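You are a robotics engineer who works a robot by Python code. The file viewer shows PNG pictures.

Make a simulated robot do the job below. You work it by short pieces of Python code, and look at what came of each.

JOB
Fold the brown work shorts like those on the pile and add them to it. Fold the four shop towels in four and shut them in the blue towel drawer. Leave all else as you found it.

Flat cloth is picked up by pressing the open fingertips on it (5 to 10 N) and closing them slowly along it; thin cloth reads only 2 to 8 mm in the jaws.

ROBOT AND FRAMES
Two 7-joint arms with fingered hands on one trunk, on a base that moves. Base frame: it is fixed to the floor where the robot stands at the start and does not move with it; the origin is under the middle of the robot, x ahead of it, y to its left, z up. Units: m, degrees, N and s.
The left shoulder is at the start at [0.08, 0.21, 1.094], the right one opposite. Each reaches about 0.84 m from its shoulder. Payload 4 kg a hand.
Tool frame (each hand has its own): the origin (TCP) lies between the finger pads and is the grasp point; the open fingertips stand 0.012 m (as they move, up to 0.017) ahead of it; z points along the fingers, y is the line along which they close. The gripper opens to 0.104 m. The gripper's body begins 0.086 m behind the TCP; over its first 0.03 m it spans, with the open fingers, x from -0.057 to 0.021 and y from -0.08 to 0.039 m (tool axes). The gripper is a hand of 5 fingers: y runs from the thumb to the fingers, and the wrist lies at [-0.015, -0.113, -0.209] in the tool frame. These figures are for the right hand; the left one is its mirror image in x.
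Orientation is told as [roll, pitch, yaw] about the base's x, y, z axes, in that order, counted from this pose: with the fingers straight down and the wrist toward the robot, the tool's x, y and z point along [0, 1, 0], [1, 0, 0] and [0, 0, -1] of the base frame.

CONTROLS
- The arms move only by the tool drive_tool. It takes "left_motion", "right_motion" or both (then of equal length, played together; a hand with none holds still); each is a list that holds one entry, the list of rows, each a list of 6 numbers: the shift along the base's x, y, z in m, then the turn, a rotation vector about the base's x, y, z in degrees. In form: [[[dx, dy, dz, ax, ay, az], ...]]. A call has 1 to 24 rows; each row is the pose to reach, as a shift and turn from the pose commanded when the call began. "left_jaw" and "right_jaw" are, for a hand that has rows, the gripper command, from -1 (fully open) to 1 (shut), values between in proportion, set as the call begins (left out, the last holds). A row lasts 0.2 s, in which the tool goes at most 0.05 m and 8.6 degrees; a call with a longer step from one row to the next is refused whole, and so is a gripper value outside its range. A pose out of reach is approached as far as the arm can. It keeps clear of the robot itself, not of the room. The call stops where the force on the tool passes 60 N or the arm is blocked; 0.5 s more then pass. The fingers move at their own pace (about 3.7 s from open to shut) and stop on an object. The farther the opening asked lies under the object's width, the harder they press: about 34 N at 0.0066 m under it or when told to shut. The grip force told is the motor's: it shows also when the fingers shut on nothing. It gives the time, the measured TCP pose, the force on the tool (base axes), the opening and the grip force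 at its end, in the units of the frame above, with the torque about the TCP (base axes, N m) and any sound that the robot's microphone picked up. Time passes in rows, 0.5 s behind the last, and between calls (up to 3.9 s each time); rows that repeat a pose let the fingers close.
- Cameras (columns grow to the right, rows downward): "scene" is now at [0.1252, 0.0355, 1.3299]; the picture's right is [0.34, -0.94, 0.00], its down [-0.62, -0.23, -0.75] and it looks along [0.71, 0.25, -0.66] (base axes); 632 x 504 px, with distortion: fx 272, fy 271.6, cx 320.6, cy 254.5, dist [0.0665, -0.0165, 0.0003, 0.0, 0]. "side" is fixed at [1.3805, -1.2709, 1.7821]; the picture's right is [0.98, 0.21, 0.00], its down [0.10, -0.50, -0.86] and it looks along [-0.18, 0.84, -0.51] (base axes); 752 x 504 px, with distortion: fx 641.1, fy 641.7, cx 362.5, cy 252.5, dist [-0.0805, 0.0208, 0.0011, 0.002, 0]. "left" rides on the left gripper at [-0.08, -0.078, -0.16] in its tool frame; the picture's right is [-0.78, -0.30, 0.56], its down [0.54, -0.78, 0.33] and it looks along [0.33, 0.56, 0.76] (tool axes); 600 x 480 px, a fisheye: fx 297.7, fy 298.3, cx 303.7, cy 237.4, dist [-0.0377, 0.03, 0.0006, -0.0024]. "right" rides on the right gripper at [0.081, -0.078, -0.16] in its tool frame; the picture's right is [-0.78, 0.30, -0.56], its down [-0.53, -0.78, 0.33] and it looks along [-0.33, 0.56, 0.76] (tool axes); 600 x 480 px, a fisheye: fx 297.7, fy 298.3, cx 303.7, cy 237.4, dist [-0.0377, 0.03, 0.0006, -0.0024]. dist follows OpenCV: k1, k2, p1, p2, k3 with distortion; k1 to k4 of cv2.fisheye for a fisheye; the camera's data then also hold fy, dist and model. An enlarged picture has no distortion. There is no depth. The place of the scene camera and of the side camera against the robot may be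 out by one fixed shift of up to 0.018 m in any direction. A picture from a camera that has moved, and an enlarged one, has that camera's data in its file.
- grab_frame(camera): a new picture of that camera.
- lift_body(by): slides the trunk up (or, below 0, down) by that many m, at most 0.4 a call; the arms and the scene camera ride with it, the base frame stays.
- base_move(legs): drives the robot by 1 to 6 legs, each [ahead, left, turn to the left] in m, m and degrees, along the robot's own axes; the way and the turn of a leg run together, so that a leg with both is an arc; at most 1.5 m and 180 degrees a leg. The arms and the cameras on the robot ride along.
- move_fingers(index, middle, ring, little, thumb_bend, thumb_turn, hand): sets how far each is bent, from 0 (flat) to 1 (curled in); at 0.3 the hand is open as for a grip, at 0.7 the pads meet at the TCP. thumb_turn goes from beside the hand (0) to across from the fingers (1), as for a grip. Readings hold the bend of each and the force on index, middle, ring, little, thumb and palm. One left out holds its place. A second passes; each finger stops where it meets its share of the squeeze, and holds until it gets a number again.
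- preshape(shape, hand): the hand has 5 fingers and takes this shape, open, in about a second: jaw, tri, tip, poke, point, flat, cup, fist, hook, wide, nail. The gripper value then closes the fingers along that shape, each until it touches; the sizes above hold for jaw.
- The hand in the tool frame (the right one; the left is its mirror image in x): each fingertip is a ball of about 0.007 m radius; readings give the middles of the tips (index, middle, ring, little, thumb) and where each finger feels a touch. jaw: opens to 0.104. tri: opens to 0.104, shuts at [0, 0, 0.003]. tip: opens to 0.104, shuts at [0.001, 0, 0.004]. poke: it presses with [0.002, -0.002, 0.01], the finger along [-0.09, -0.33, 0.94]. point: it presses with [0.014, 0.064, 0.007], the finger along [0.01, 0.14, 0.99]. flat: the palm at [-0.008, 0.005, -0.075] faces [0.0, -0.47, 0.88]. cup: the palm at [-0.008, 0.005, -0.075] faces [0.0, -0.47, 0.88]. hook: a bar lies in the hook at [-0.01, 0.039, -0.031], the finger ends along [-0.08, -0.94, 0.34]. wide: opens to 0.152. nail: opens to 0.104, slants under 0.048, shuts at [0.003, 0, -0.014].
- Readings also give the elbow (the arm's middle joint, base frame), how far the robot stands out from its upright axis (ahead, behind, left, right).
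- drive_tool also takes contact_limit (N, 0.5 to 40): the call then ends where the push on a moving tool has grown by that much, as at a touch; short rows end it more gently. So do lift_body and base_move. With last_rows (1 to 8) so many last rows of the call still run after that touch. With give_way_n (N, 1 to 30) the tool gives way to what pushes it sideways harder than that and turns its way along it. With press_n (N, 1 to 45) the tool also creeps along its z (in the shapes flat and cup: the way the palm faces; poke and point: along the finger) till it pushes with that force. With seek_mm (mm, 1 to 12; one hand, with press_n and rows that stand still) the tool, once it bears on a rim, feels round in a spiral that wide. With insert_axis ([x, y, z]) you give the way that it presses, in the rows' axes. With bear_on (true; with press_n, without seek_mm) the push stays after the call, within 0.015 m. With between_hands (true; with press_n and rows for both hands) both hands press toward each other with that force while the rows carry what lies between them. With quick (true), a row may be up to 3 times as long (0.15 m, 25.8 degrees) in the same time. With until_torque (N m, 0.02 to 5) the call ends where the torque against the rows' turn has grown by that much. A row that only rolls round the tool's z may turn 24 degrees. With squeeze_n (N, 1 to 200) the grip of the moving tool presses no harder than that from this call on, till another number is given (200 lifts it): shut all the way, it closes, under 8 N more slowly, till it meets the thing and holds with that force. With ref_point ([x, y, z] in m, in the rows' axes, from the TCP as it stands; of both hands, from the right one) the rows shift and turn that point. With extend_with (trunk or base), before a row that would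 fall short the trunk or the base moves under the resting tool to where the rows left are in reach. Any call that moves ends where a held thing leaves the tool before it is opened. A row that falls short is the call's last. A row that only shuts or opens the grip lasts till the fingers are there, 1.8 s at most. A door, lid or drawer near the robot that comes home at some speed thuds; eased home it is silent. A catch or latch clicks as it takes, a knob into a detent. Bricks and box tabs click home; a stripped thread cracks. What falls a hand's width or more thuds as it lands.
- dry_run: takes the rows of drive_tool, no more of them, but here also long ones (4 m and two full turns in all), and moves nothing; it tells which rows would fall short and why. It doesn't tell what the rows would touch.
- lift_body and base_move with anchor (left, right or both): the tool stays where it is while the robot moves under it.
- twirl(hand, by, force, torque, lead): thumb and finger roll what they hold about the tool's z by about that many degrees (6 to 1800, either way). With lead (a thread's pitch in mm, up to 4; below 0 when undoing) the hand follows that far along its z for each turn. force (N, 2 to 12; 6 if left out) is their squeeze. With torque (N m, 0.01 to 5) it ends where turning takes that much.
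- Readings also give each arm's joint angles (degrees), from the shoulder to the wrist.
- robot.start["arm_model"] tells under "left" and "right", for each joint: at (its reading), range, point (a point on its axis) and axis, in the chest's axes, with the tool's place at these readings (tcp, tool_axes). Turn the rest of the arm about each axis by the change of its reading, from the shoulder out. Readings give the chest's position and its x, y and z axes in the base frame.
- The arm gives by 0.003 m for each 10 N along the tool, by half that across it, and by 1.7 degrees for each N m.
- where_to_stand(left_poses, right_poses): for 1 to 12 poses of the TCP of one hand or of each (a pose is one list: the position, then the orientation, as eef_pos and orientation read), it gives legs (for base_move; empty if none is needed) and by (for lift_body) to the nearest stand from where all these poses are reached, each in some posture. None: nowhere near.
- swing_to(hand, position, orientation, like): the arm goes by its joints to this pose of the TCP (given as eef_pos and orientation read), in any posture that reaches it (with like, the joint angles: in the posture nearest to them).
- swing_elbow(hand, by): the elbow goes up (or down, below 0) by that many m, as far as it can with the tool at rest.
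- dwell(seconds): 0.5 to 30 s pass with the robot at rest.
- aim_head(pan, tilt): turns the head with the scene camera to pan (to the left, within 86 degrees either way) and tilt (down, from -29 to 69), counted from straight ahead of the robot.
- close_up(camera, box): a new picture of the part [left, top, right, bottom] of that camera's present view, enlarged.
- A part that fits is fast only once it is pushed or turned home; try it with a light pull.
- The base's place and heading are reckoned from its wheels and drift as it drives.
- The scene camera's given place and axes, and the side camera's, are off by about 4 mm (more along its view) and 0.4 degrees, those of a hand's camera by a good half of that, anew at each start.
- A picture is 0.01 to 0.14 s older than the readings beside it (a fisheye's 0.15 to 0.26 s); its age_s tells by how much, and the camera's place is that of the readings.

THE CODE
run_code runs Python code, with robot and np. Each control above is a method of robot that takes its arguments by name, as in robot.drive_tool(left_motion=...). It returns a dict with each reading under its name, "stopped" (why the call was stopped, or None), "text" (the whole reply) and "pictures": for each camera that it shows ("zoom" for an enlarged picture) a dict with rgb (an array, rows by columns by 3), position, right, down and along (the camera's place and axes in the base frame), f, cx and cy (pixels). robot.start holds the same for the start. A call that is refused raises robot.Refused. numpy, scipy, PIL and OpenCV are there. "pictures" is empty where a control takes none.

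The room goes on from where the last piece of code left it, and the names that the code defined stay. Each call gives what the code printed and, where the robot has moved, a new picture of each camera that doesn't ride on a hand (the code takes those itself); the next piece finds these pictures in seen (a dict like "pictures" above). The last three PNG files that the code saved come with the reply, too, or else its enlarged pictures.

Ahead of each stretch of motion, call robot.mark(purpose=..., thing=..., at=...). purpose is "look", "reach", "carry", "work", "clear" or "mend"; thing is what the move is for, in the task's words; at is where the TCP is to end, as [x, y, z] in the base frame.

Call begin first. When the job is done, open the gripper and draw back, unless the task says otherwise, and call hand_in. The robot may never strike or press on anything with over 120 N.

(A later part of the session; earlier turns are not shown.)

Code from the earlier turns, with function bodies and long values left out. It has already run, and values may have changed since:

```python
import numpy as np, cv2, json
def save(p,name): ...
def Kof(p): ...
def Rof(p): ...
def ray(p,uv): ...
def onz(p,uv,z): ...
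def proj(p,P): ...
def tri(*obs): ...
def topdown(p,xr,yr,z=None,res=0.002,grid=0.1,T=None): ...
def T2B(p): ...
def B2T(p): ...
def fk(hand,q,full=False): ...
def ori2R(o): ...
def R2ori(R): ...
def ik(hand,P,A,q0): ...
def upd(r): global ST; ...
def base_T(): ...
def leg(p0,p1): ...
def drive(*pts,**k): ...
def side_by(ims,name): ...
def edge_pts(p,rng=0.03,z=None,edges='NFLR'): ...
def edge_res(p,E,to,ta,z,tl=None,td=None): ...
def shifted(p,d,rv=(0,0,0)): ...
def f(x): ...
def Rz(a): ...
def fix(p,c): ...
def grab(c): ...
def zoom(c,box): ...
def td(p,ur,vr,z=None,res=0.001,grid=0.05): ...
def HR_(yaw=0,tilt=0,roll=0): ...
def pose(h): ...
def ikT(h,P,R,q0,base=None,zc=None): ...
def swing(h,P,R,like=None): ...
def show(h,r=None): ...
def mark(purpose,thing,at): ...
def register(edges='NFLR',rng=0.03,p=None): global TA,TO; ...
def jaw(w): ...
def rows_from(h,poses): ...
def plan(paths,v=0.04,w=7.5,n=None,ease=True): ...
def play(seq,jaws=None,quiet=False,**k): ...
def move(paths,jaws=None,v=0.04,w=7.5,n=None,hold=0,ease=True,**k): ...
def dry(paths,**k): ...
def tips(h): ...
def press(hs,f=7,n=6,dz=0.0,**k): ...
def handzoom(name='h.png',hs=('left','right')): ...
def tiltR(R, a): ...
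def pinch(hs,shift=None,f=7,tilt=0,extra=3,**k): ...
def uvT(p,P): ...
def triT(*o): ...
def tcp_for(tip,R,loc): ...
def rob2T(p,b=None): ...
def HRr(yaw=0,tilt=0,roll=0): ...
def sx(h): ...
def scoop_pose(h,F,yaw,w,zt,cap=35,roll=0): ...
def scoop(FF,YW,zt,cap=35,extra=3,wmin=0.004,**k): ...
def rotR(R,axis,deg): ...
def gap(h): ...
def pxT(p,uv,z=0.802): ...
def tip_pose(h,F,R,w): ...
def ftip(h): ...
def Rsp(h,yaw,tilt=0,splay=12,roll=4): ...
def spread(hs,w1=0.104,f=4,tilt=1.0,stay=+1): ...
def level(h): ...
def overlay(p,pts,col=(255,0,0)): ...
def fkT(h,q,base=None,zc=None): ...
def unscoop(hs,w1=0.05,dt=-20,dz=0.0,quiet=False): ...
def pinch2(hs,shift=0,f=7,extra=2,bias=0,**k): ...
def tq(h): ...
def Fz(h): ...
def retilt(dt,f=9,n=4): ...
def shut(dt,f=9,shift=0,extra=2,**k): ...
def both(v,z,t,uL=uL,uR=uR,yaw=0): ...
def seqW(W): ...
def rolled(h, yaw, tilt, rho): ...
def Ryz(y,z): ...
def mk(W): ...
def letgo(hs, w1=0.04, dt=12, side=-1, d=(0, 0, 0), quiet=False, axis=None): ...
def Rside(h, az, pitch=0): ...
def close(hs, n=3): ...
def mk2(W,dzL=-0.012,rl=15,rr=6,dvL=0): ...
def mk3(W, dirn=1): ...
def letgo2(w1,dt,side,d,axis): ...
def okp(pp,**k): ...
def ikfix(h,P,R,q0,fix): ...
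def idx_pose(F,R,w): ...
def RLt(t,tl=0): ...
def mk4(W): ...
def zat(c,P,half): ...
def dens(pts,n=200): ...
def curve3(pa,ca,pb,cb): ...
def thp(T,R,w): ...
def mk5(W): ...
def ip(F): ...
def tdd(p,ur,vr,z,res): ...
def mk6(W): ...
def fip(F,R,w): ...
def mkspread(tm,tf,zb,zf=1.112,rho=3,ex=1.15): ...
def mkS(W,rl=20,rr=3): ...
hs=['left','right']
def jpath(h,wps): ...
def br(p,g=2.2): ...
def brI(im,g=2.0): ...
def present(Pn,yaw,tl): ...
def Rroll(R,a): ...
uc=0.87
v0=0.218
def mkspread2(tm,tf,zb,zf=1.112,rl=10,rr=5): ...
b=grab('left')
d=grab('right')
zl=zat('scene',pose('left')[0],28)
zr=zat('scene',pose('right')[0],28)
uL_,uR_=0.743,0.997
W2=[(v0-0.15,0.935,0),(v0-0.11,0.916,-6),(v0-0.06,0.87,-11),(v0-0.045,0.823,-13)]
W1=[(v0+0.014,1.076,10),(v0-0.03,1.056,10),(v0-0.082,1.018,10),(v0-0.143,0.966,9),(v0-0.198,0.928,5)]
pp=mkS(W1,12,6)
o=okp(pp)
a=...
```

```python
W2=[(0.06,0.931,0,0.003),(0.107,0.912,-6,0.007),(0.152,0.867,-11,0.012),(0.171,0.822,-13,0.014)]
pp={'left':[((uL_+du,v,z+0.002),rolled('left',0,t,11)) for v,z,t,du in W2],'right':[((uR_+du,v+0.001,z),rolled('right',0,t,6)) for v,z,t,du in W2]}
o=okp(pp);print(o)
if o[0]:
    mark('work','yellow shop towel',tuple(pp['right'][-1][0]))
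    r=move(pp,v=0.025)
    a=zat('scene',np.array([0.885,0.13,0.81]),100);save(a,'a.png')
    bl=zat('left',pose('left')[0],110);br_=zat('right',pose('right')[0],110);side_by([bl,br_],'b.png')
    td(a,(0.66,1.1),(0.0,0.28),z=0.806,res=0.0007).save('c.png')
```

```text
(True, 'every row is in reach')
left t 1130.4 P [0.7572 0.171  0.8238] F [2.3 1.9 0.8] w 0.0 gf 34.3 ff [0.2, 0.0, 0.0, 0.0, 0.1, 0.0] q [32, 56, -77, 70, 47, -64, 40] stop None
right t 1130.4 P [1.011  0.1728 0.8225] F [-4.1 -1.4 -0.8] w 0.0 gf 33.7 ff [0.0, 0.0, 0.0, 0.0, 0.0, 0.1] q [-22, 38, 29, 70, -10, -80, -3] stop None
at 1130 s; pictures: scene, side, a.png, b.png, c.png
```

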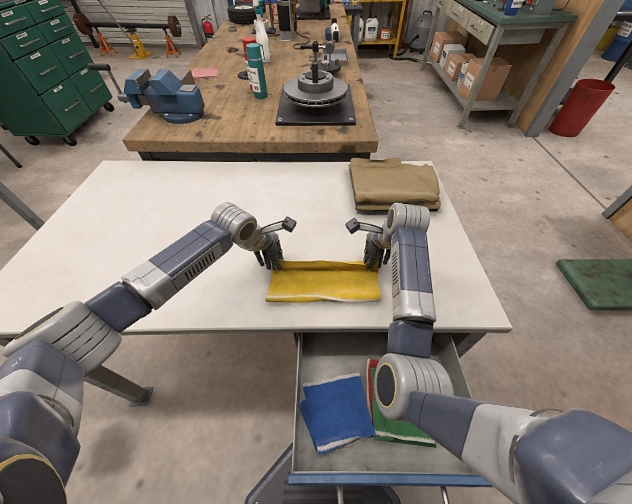

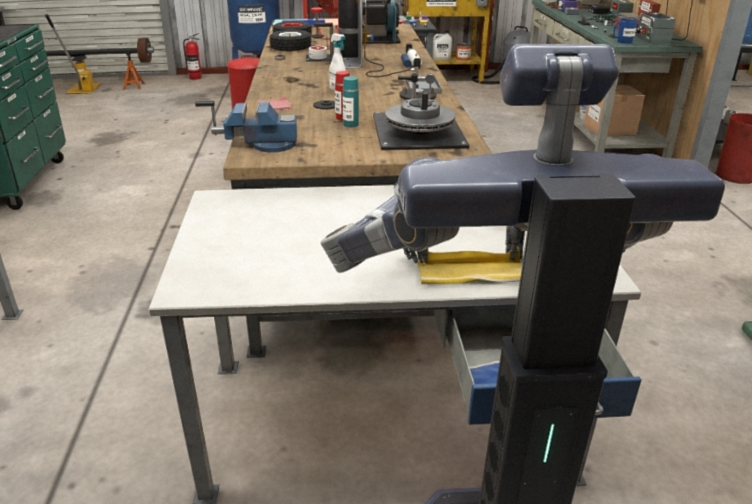

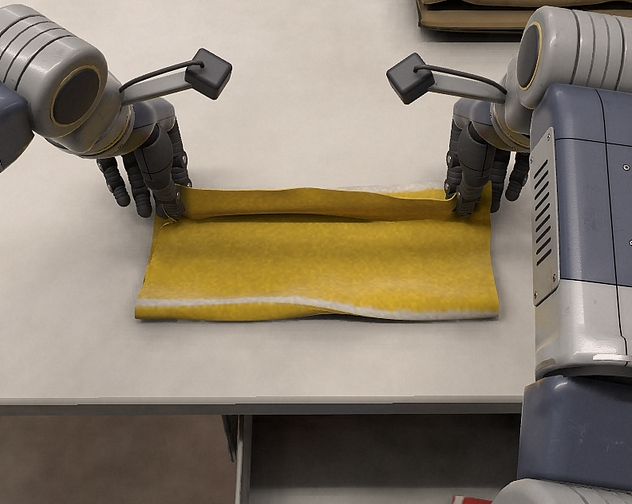

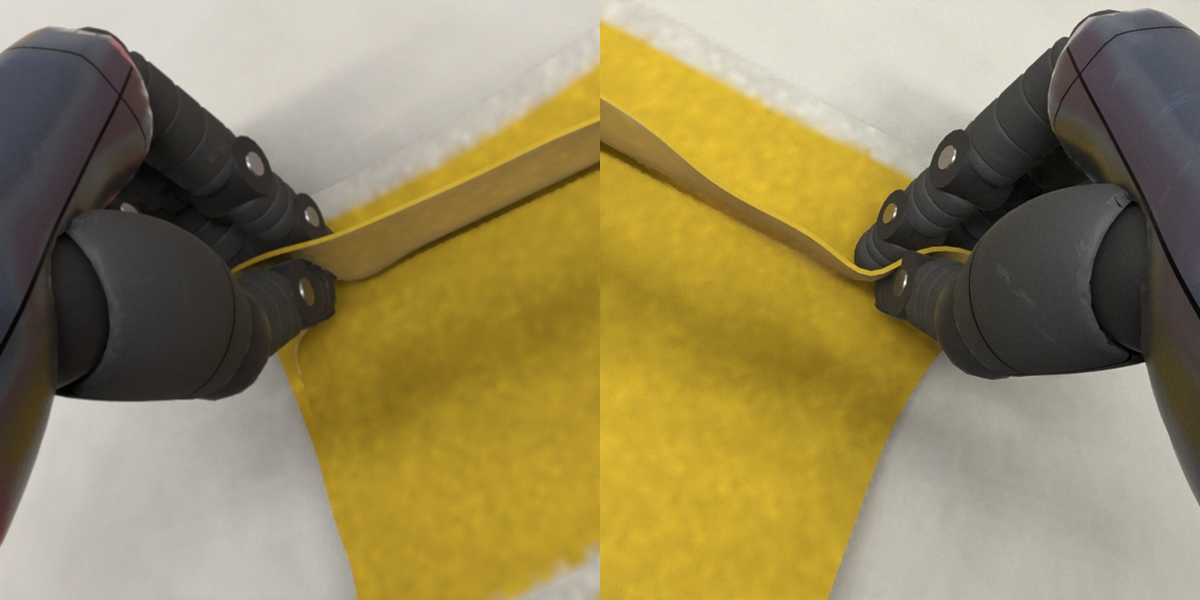

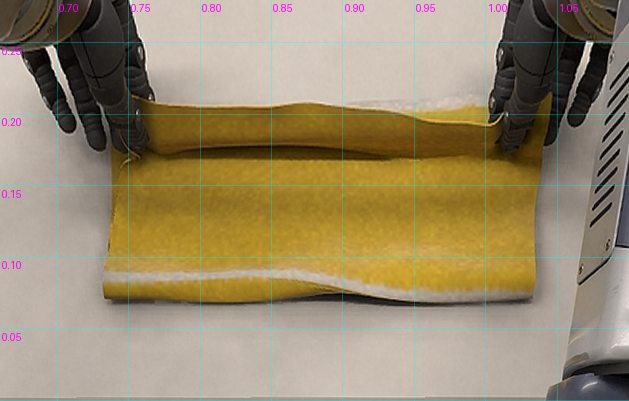

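```python
mark('clear','yellow shop towel',(1.012,0.21,0.83))
r=letgo(['left','right'],0.04,14,-1,d={'left':(-0.001,0.021,0.004),'right':(0.001,0.021,0.005)},axis=(1,0,0))
a=zat('scene',np.array([0.885,0.13,0.81]),100);save(a,'a.png')
bl=zat('left',pose('left')[0],110);br_=zat('right',pose('right')[0],110);side_by([bl,br_],'b.png')
td(a,(0.66,1.1),(0.0,0.28),z=0.806,res=0.0007).save('c.png')
```

```text
left t 1132.4 P [0.7552 0.211  0.83  ] F [-1.1 -0.1 -1.1] w 0.0395 gf 0.1 ff [0.0, 0.1, 0.0, 0.1, 0.0, 0.0] q [34, 53, -78, 72, 35, -52, 44] stop None
right t 1132.4 P [1.0125 0.2126 0.8295] F [-1.1  0.1 -1.3] w 0.0413 gf 0.1 ff [0.0, 0.0, 0.0, 0.0, 0.1, 0.0] q [-23, 34, 28, 72, -8, -64, -4] stop None
at 1132 s; pictures: scene, side, a.png, b.png, c.png
```

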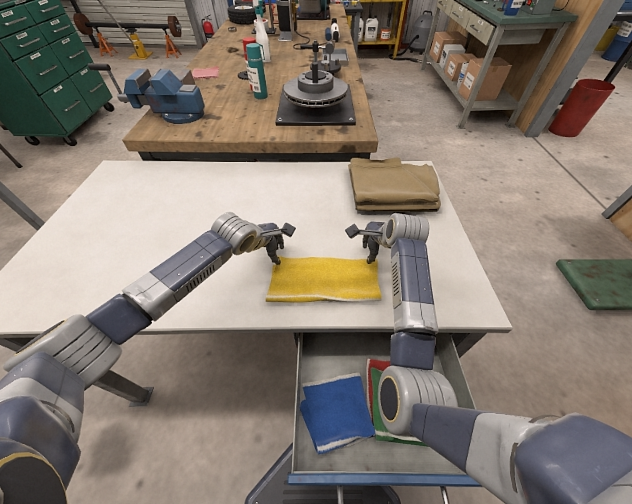

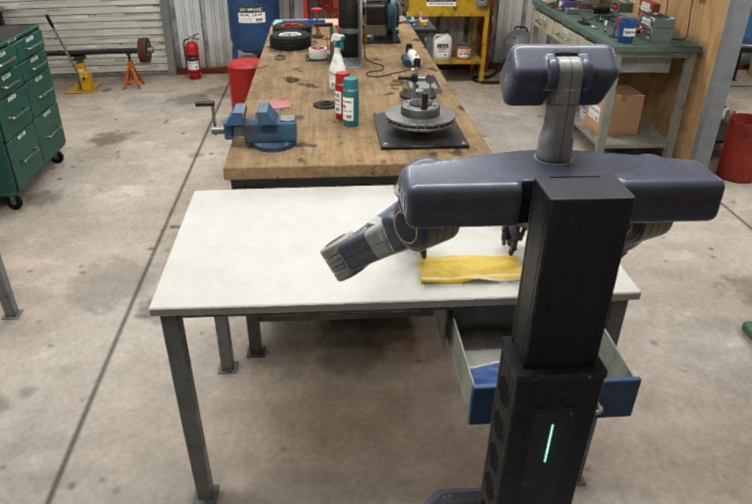

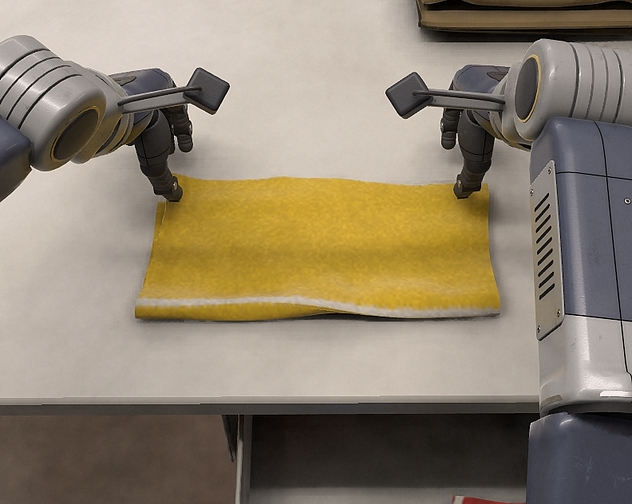

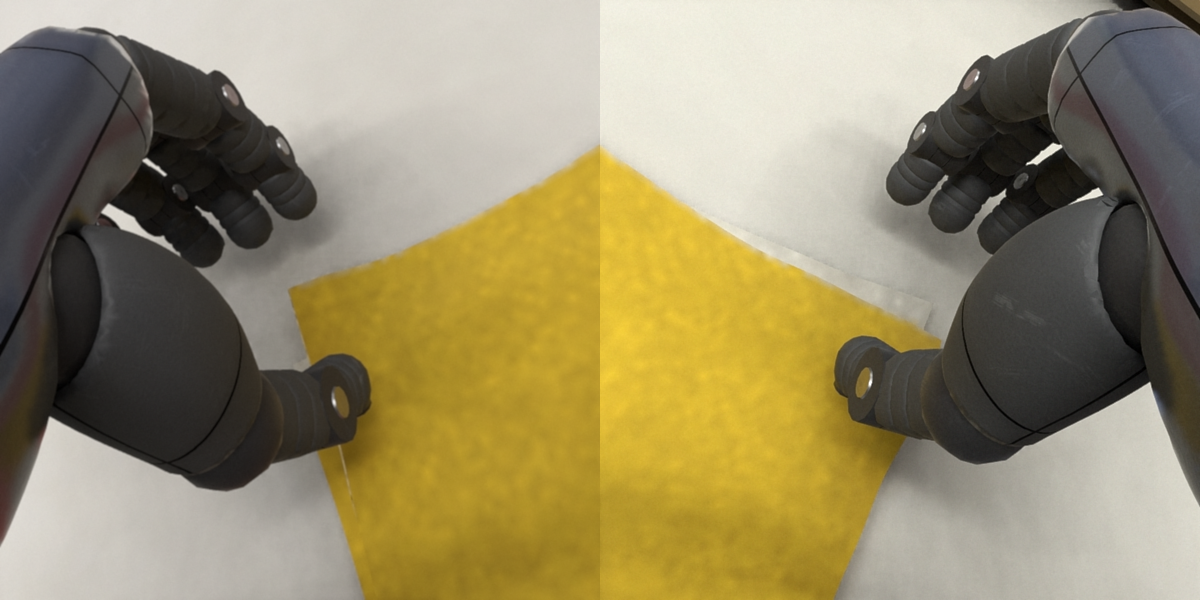

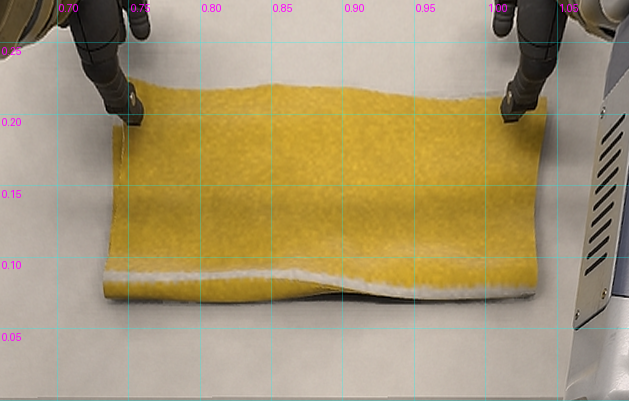

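```python
um=0.8865;vL,vR=0.083,0.187
PL,RL=pose('left');PR,RR=pose('right')
pp={'left':[(PL+[0,-0.003,0.04],rolled('left',-8,1,9)),((0.80,0.135,0.885),rolled('left',-50,1,4)),((um-0.008,vL+0.003,0.86),HR_(-88,0.7)),((um,vL,0.819),HR_(-90,0.7))],
    'right':[(PR+[0,0,0.04],rolled('right',8,1,4)),((0.968,0.2,0.885),HR_(50,1)),((um+0.008,vR+0.001,0.86),HR_(88,0.7)),((um,vR,0.819),HR_(90,0.7))]}
pt={h:pp[h]+[(np.array(pp[h][-1][0])+[0,0,-0.012],pp[h][-1][1])] for h in pp}
o=okp(pt);print(o)
if o[0]:
    mark('reach','yellow shop towel',(um,vR,0.819))
    r=move(pp,{'left':0.072,'right':0.072},v=0.03,w=7.0)
    a=zat('scene',np.array([0.885,0.13,0.81]),100);save(a,'a.png')
    bl=zat('left',pose('left')[0],130);br_=zat('right',pose('right')[0],130);side_by([bl,br_],'b.png')
    print(tips('left'));print(tips('right'))
```

```text
(True, 'every row is in reach')
left t 1136.8 P [0.8861 0.0834 0.8191] F [-1.6  0.4 -0.5] w 0.0725 gf 0.1 ff [0.0, 0.1, 0.1, 0.0, 0.0, 0.0] q [24, 57, -82, 68, 88, -60, -56] stop None
right t 1136.8 P [0.8868 0.1876 0.8182] F [-0.8 -0.8 -0.7] w 0.071 gf 0.1 ff [0.0, 0.1, 0.1, 0.0, 0.0, 0.0] q [-13, 57, 16, 29, 25, -83, -88] stop None
[[0.9291 0.0777 0.8161]
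 [0.9298 0.0947 0.8164]
 [0.9299 0.1109 0.8197]
 [0.9299 0.1258 0.8329]
 [0.8422 0.0838 0.8157]]
[[0.8435 0.1822 0.8143]
 [0.8438 0.1983 0.8148]
 [0.8432 0.2156 0.8182]
 [0.8419 0.2308 0.833 ]
 [0.9308 0.1875 0.8149]]
at 1137 s; pictures: scene, side, a.png, b.png
```

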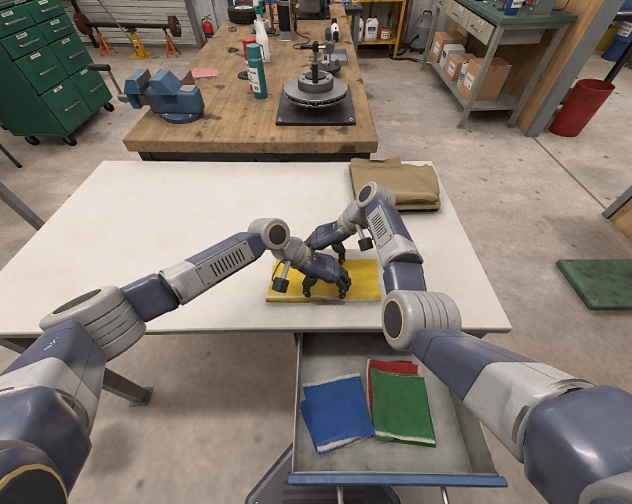

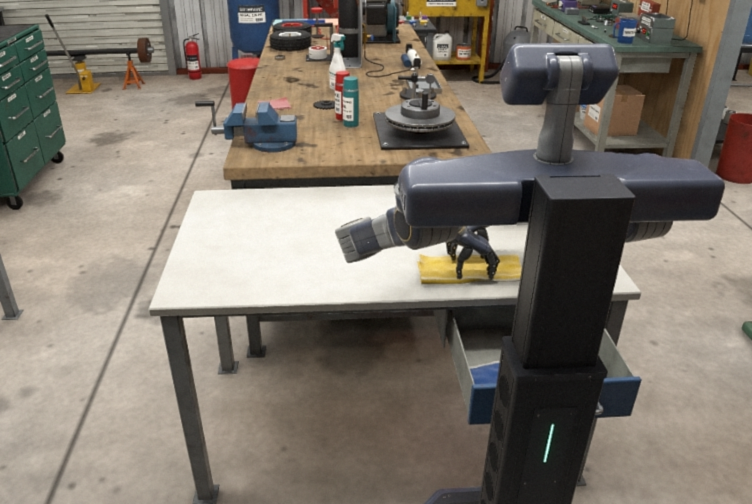

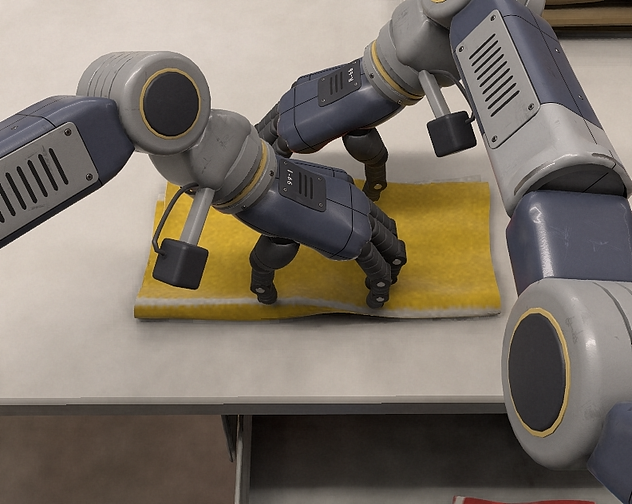

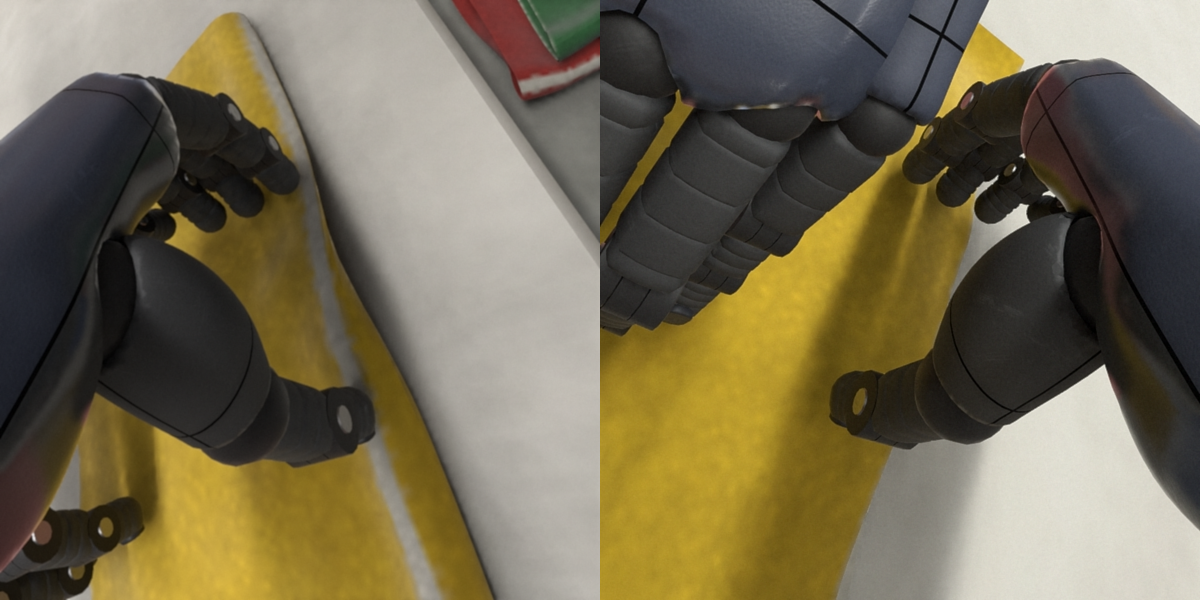

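```python
mark('work','yellow shop towel',(um,vR,0.812))
r=press(hs,9,n=6,dz=-0.004)
r=shut({'left':0,'right':-1},9,extra=4)
a=zat('scene',np.array([0.885,0.13,0.81]),100);save(a,'a.png')
bl=zat('left',pose('left')[0],110);br_=zat('right',pose('right')[0],110);side_by([bl,br_],'b.png')
```

```text
left t 1138.5 P [0.8874 0.0836 0.8127] F [-1.9  0.4 10.1] w 0.0741 gf 3.2 ff [0.1, 0.0, 0.1, 0.1, 0.1, 0.0] q [23, 56, -82, 66, 87, -59, -58] stop None
right t 1138.5 P [0.8866 0.189  0.813 ] F [ 1.2 -1.9 11. ] w 0.0616 gf 6.1 ff [0.0, 0.1, 0.1, 0.1, 0.0, 0.0] q [-13, 58, 15, 27, 25, -81, -89] stop None
left t 1143.1 P [0.8877 0.0858 0.8127] F [1.  4.7 9.9] w 0.0104 gf 33.8 ff [0.1, 0.0, 0.0, 0.0, 0.0, 0.1] q [23, 56, -82, 66, 88, -59, -59] stop None
right t 1143.1 P [0.8855 0.1872 0.8144] F [-0.5 -3.5  9.1] w 0.0013 gf 34.3 ff [0.0, 0.0, 0.0, 0.0, 0.0, 0.0] q [-13, 58, 15, 27, 24, -81, -88] stop None
{'left': (0.0125, 0.0091), 'right': (0.0125, 0.0092)}
at 1143 s; pictures: scene, side, a.png, b.png
```

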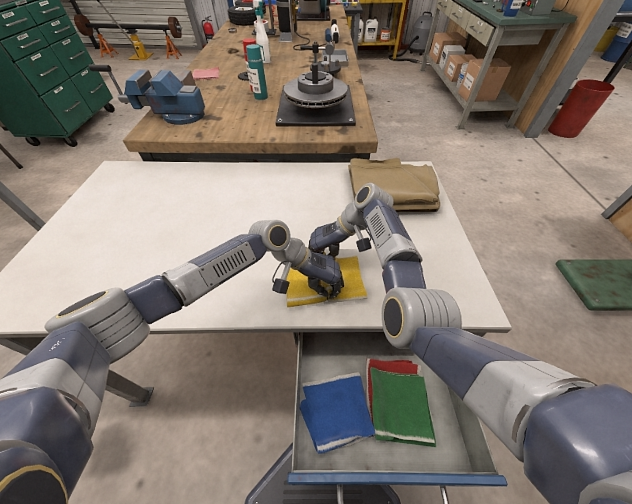

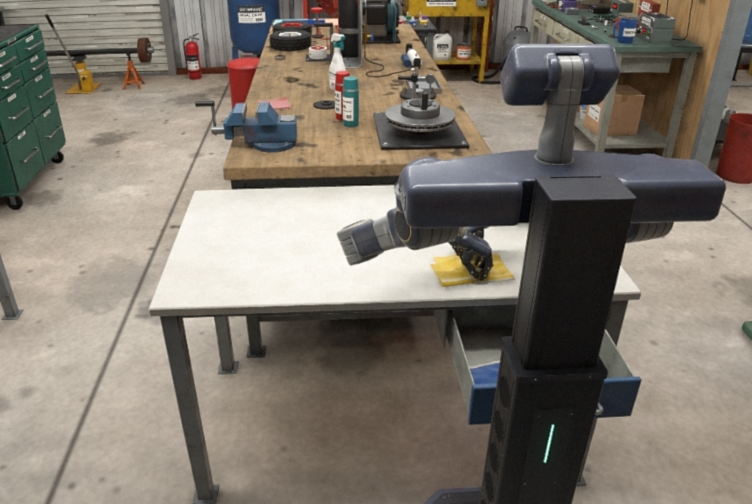

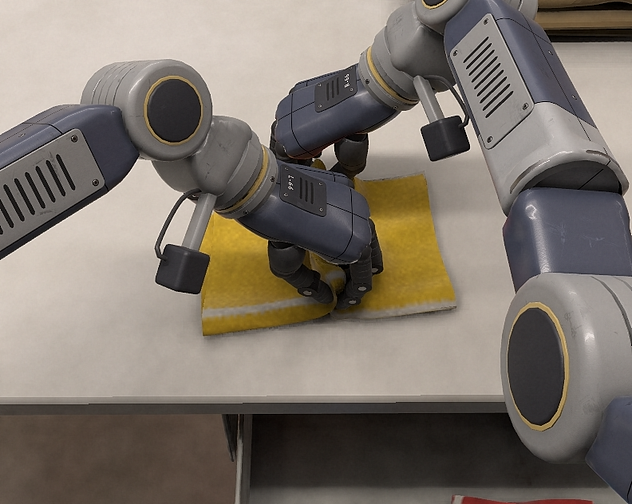

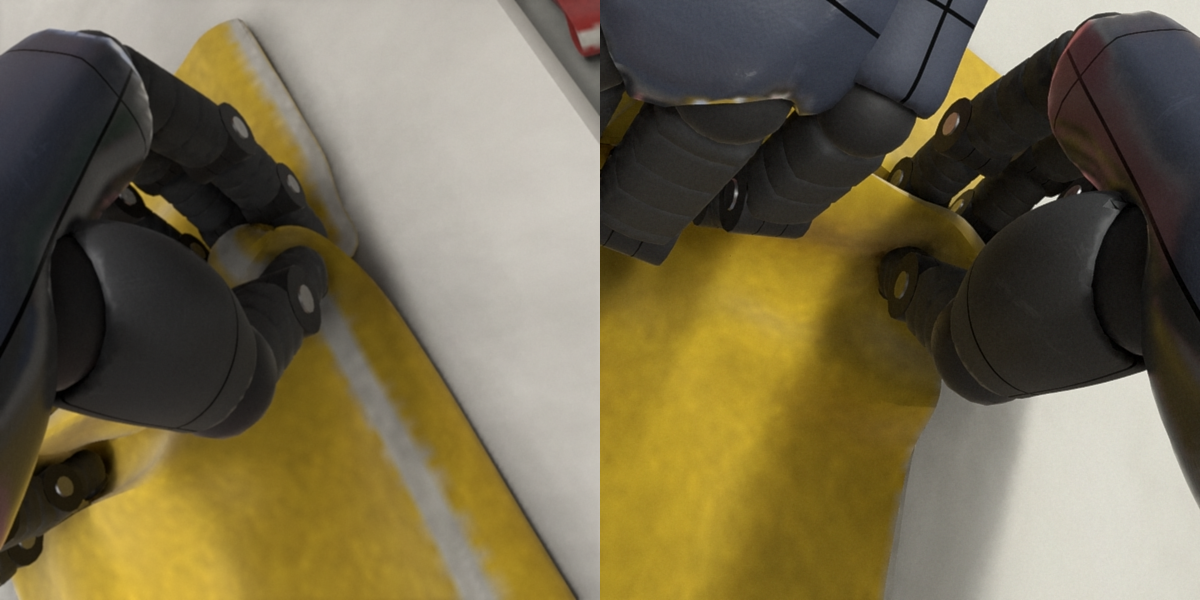

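```python
PL,RL=pose('left');PR,RR=pose('right')
pp={'left':[(PL+[0,0,0.03],RL),((0.886,0.035,0.96),HR_(-90,0))],'right':[(PR+[0,0,0.03],RR),((0.886,0.138,0.96),HR_(90,2))]}
o=okp(pp);print(o)
if o[0]:
    mark('work','yellow shop towel',tuple(pp['right'][-1][0]))
    r=move(pp,v=0.02)
    a=zat('scene',np.array([0.885,0.08,0.89]),90);c=zat('side',np.array([0.885,0.08,0.88]),60);side_by([a,c],'a.png')
    bl=grab('left');br_=grab('right');side_by([bl,br_],'b.png');print(gap('left'),gap('right'))
```

```text
(True, 'every row is in reach')
left t 1145.6 P [0.8845 0.0336 0.9539] F [-0.3  4.2 -1.6] w 0.0081 gf 33.8 ff [0.0, 0.0, 0.1, 0.1, 0.1, 0.0] q [29, 68, -78, 90, 88, -71, -34] stop None
right t 1145.6 P [0.8868 0.1371 0.9545] F [ 0.7 -4.5 -0.2] w 0.0005 gf 33.9 ff [0.1, 0.0, 0.0, 0.0, 0.0, 0.0] q [-18, 53, 16, 63, 27, -107, -72] stop None
(0.0127, 0.0092) (0.011, 0.0084)
at 1146 s; pictures: scene, side, a.png, b.png
```

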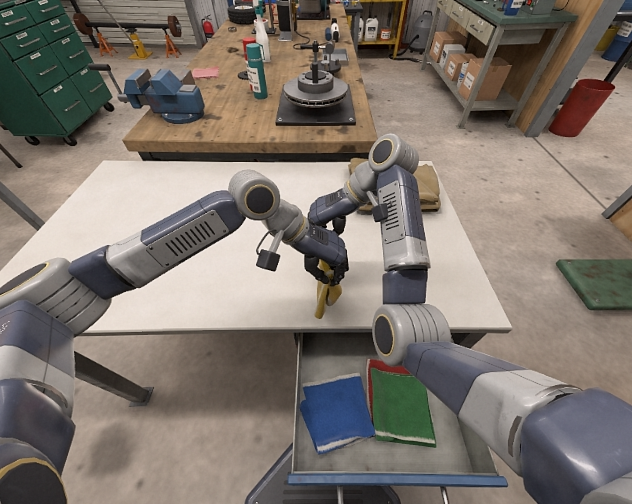

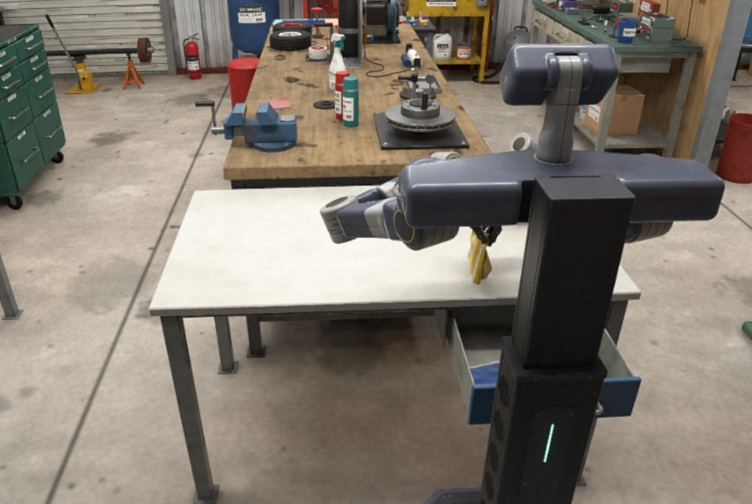

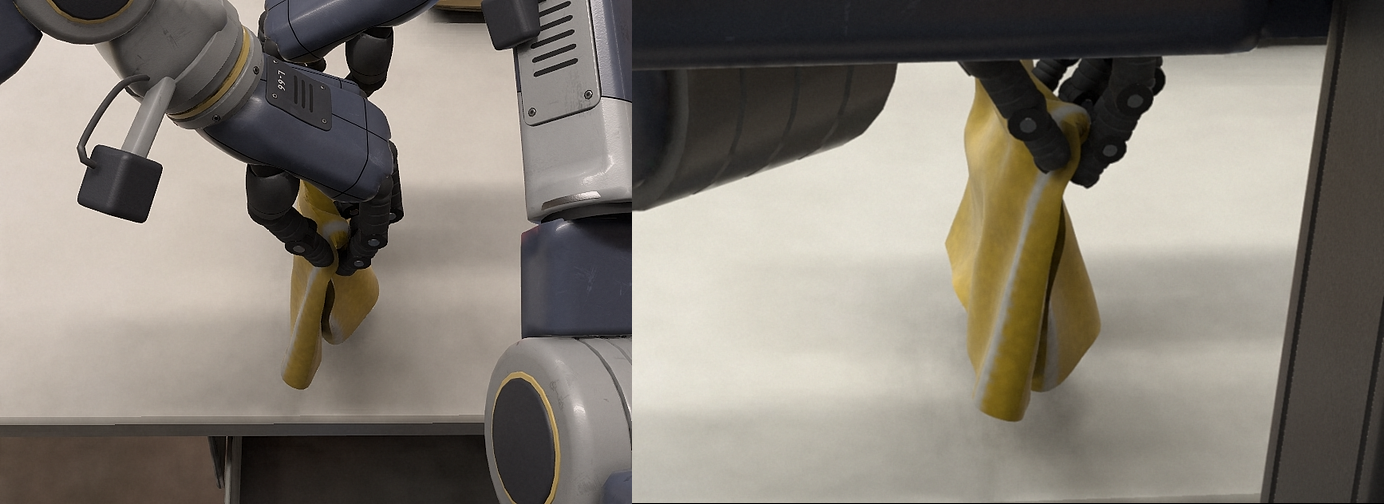

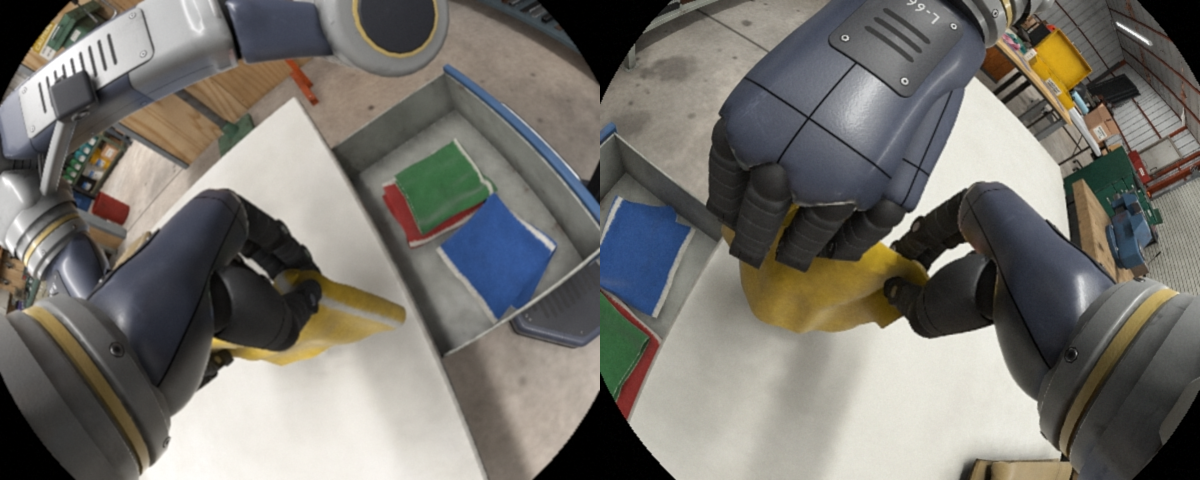

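```python
print('left tail near',triT((a,(297,388)),(c,(1003-632,420))))
print('right tail near',triT((a,(333,343)),(c,(1043-632,391))),'bulge',triT((a,(378,292)),(c,(1100-632,335))))
d=zat('right',np.array([0.89,0.09,0.87]),95);b=zat('left',np.array([0.885,0.07,0.87]),110);side_by([b,d],'a.png')
print(tips('left')[[0,1,4]],tips('right')[[0,1,4]])
```

```text
left tail near (array([0.8711, 0.0053, 0.8421]), array([0.0005, 0.0005]))
right tail near (array([0.8973, 0.0448, 0.8306]), array([0.0005, 0.0005])) bulge (array([0.9313, 0.0849, 0.8332]), array([0.0009, 0.0009]))
[[0.8996 0.0285 0.9487]
 [0.8961 0.0433 0.9483]
 [0.887  0.0304 0.9571]] [[0.8752 0.1282 0.948 ]
 [0.8778 0.1426 0.9495]
 [0.8864 0.1343 0.9551]]
at 1146 s; pictures: a.png
```

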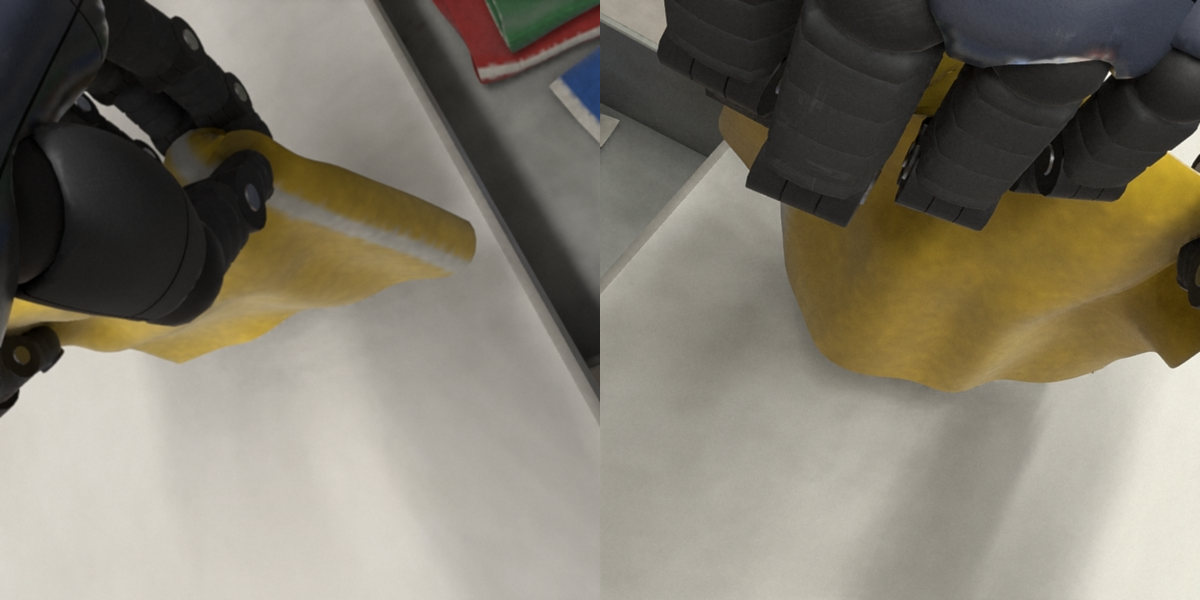

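```python
mark('carry','yellow shop towel',(0.90,-0.015,0.955))
r=drive((0.90,-0.57,90))
register();print(base_T());show('left');show('right')
vN_,vF_=-0.194,-0.092
Wa3=[(0.825,0.948,-2,0.0,0,6,0.035),(0.782,0.885,-4,0.0,0,8,0.004),(0.762,0.809,-10,0.0,0,12,0)]
Wb3=[(0.825,0.799,-14,0,0,14,0),(0.872,0.777,-16,0,0,16,0),(0.912,0.733,-18,0,0,18,0),(0.944,0.692,-20,0,0,19,0),(0.963,0.666,-20,0,0,19,0)]
print(okp(mk3(Wa3)),okp(mk3(Wa3+Wb3)))
a=zat('scene',np.array([0.92,-0.12,0.68]),110)
side_by([td(a,(0.76,1.1),(-0.33,0.02),z=0.735,res=0.0007),td(a,(0.76,1.1),(-0.33,0.02),z=0.635,res=0.0007)],'a.png')
```

```text
base [[-0.155, -0.021, 0.179]] [ 0.8975 -0.5664 90.2215] None
reg [ 0.0001 -0.0031] 0.15955916377467894 {'N': 27, 'F': 36, 'L': 31, 'R': 35} 0.0010014020370742727
reg [-0.0002  0.0002] -0.01198309840972061 {'N': 27, 'F': 36, 'L': 32, 'R': 35} 0.0010543479101192965
[ 0.897  -0.5659 90.0739]
left t 1148.2 P [ 0.9045 -0.1227  0.9538] F [-0.8  4.  -2.5] w 0.0073 gf 34.6 ff [0.1, 0.0, 0.0, 0.0, 0.0, 0.1] q [29, 68, -78, 90, 88, -71, -34] stop None
right t 1148.2 P [ 0.9065 -0.019   0.9545] F [-0.7 -2.1  0.8] w 0.0005 gf 34.3 ff [0.1, 0.0, 0.0, 0.0, 0.0, 0.0] q [-18, 53, 16, 63, 27, -107, -72] stop None
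(True, 'every row is in reach') (True, 'every row is in reach')
at 1149 s; pictures: scene, side, a.png
```

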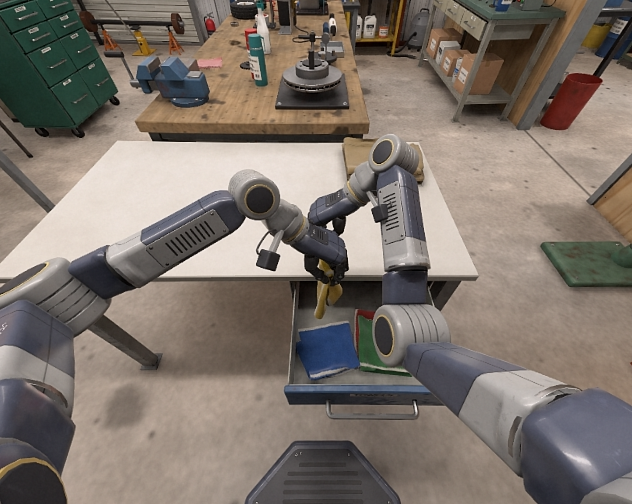

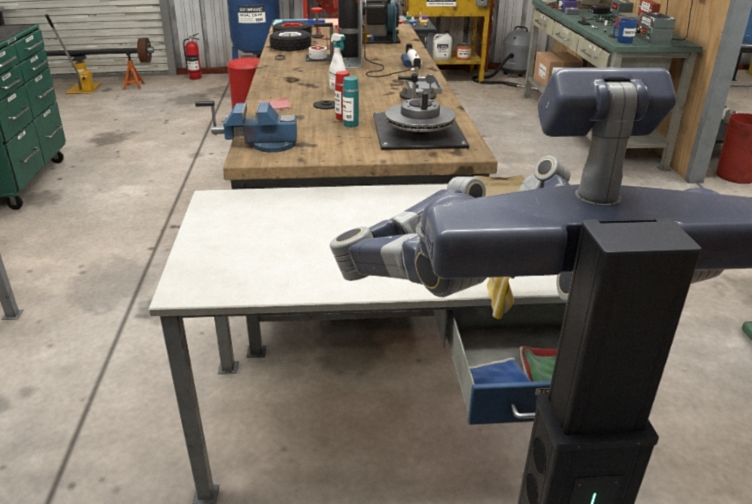

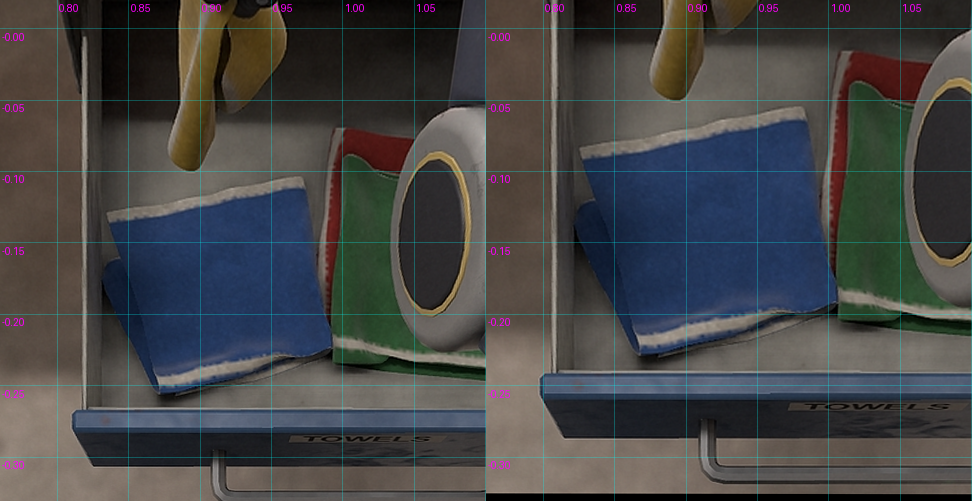

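```python
Wa3=[(0.82,0.945,-3,0.0,0,6,0.03),(0.766,0.885,-6,0.0,0,8,0.004),(0.757,0.809,-10,0.0,0,12,0)]
mark('carry','yellow shop towel',(0.757,vF_,0.809))
r=move(mk3(Wa3),v=0.03)
a=zat('scene',np.array([0.79,-0.14,0.76]),85);c=zat('side',np.array([0.79,-0.14,0.75]),70);side_by([a,c],'a.png')
bl=grab('left');br_=grab('right');side_by([bl,br_],'b.png')
```

```text
left t 1152.3 P [ 0.7568 -0.1938  0.8088] F [-0.1  1.8 -1.2] w 0.0073 gf 34.4 ff [0.1, 0.1, 0.0, 0.1, 0.1, 0.0] q [62, 54, -101, 100, 73, -69, -51] stop None
right t 1152.3 P [ 0.7569 -0.092   0.8098] F [-0.7 -2.8 -0.7] w 0.0005 gf 33.8 ff [0.0, 0.1, 0.0, 0.0, 0.0, 0.1] q [-35, 36, 18, 58, 36, -77, -75] stop None
at 1153 s; pictures: scene, side, a.png, b.png
```

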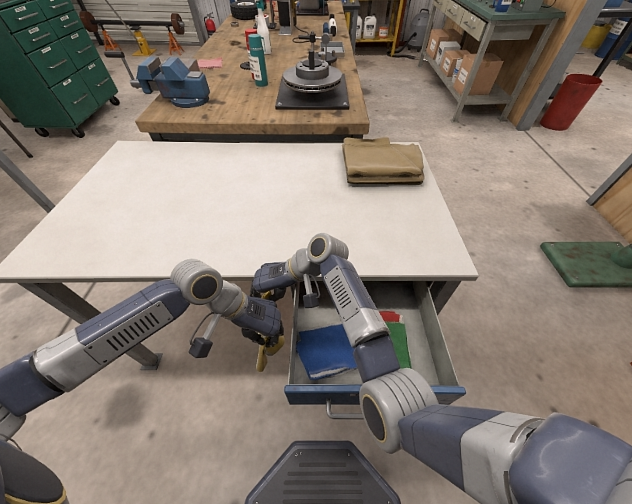

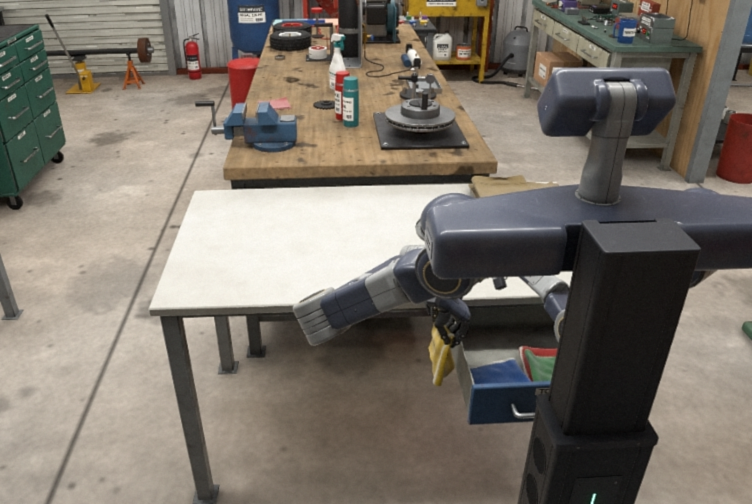

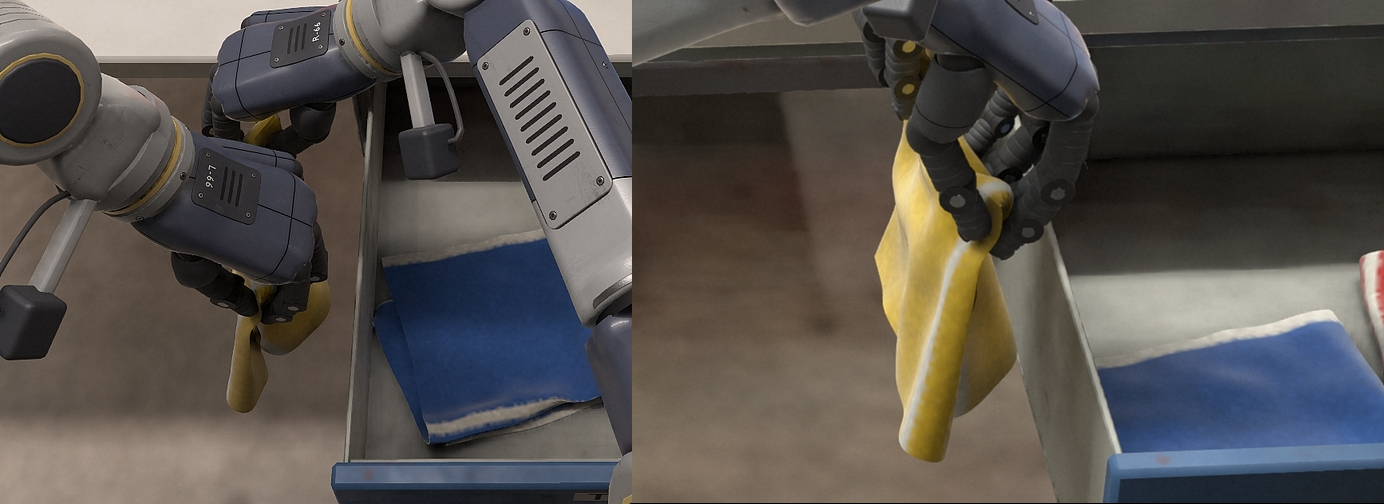

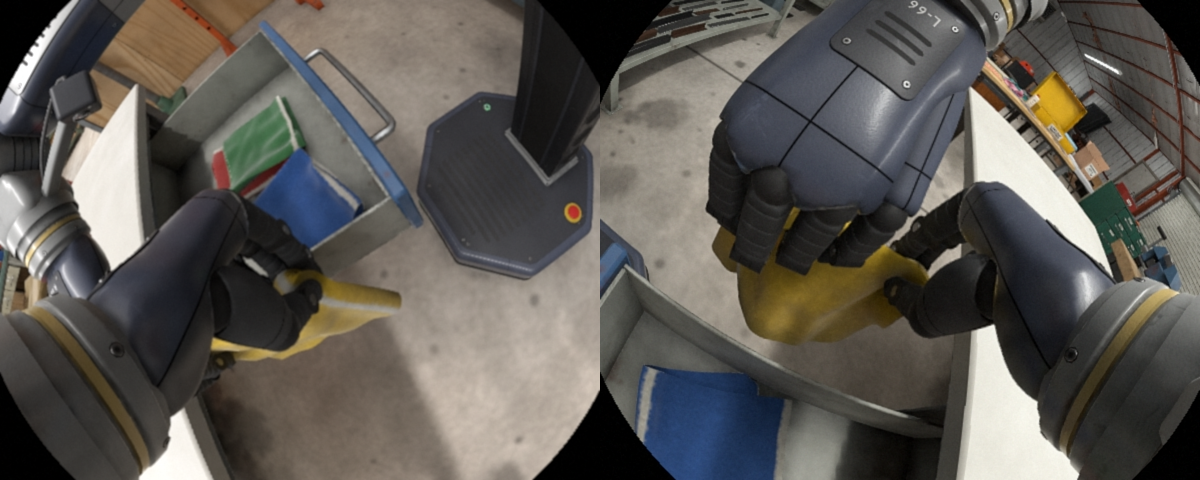

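```python
pp=mk3(Wb3)
mark('carry','yellow shop towel',tuple(pp['right'][-1][0]))
r=move(pp,v=0.022)
a=zat('scene',np.array([0.92,-0.14,0.68]),80);c=zat('side',np.array([0.9,-0.14,0.69]),65);side_by([a,c],'a.png')
bl=grab('left');br_=grab('right');side_by([bl,br_],'b.png')
```

```text
left t 1156.0 P [ 0.9634 -0.1941  0.666 ] F [-0.   2.5 -0.2] w 0.0073 gf 33.9 ff [0.1, 0.1, 0.1, 0.0, 0.0, 0.1] q [2, 44, -91, 61, 56, -54, -27] stop None
right t 1156.0 P [ 0.9644 -0.0924  0.6659] F [-0.2 -0.8  0.3] w 0.0005 gf 33.8 ff [0.0, 0.0, 0.0, 0.1, 0.0, 0.1] q [-6, 31, 26, 34, 41, -83, -118] stop None
at 1156 s; pictures: scene, side, a.png, b.png
```

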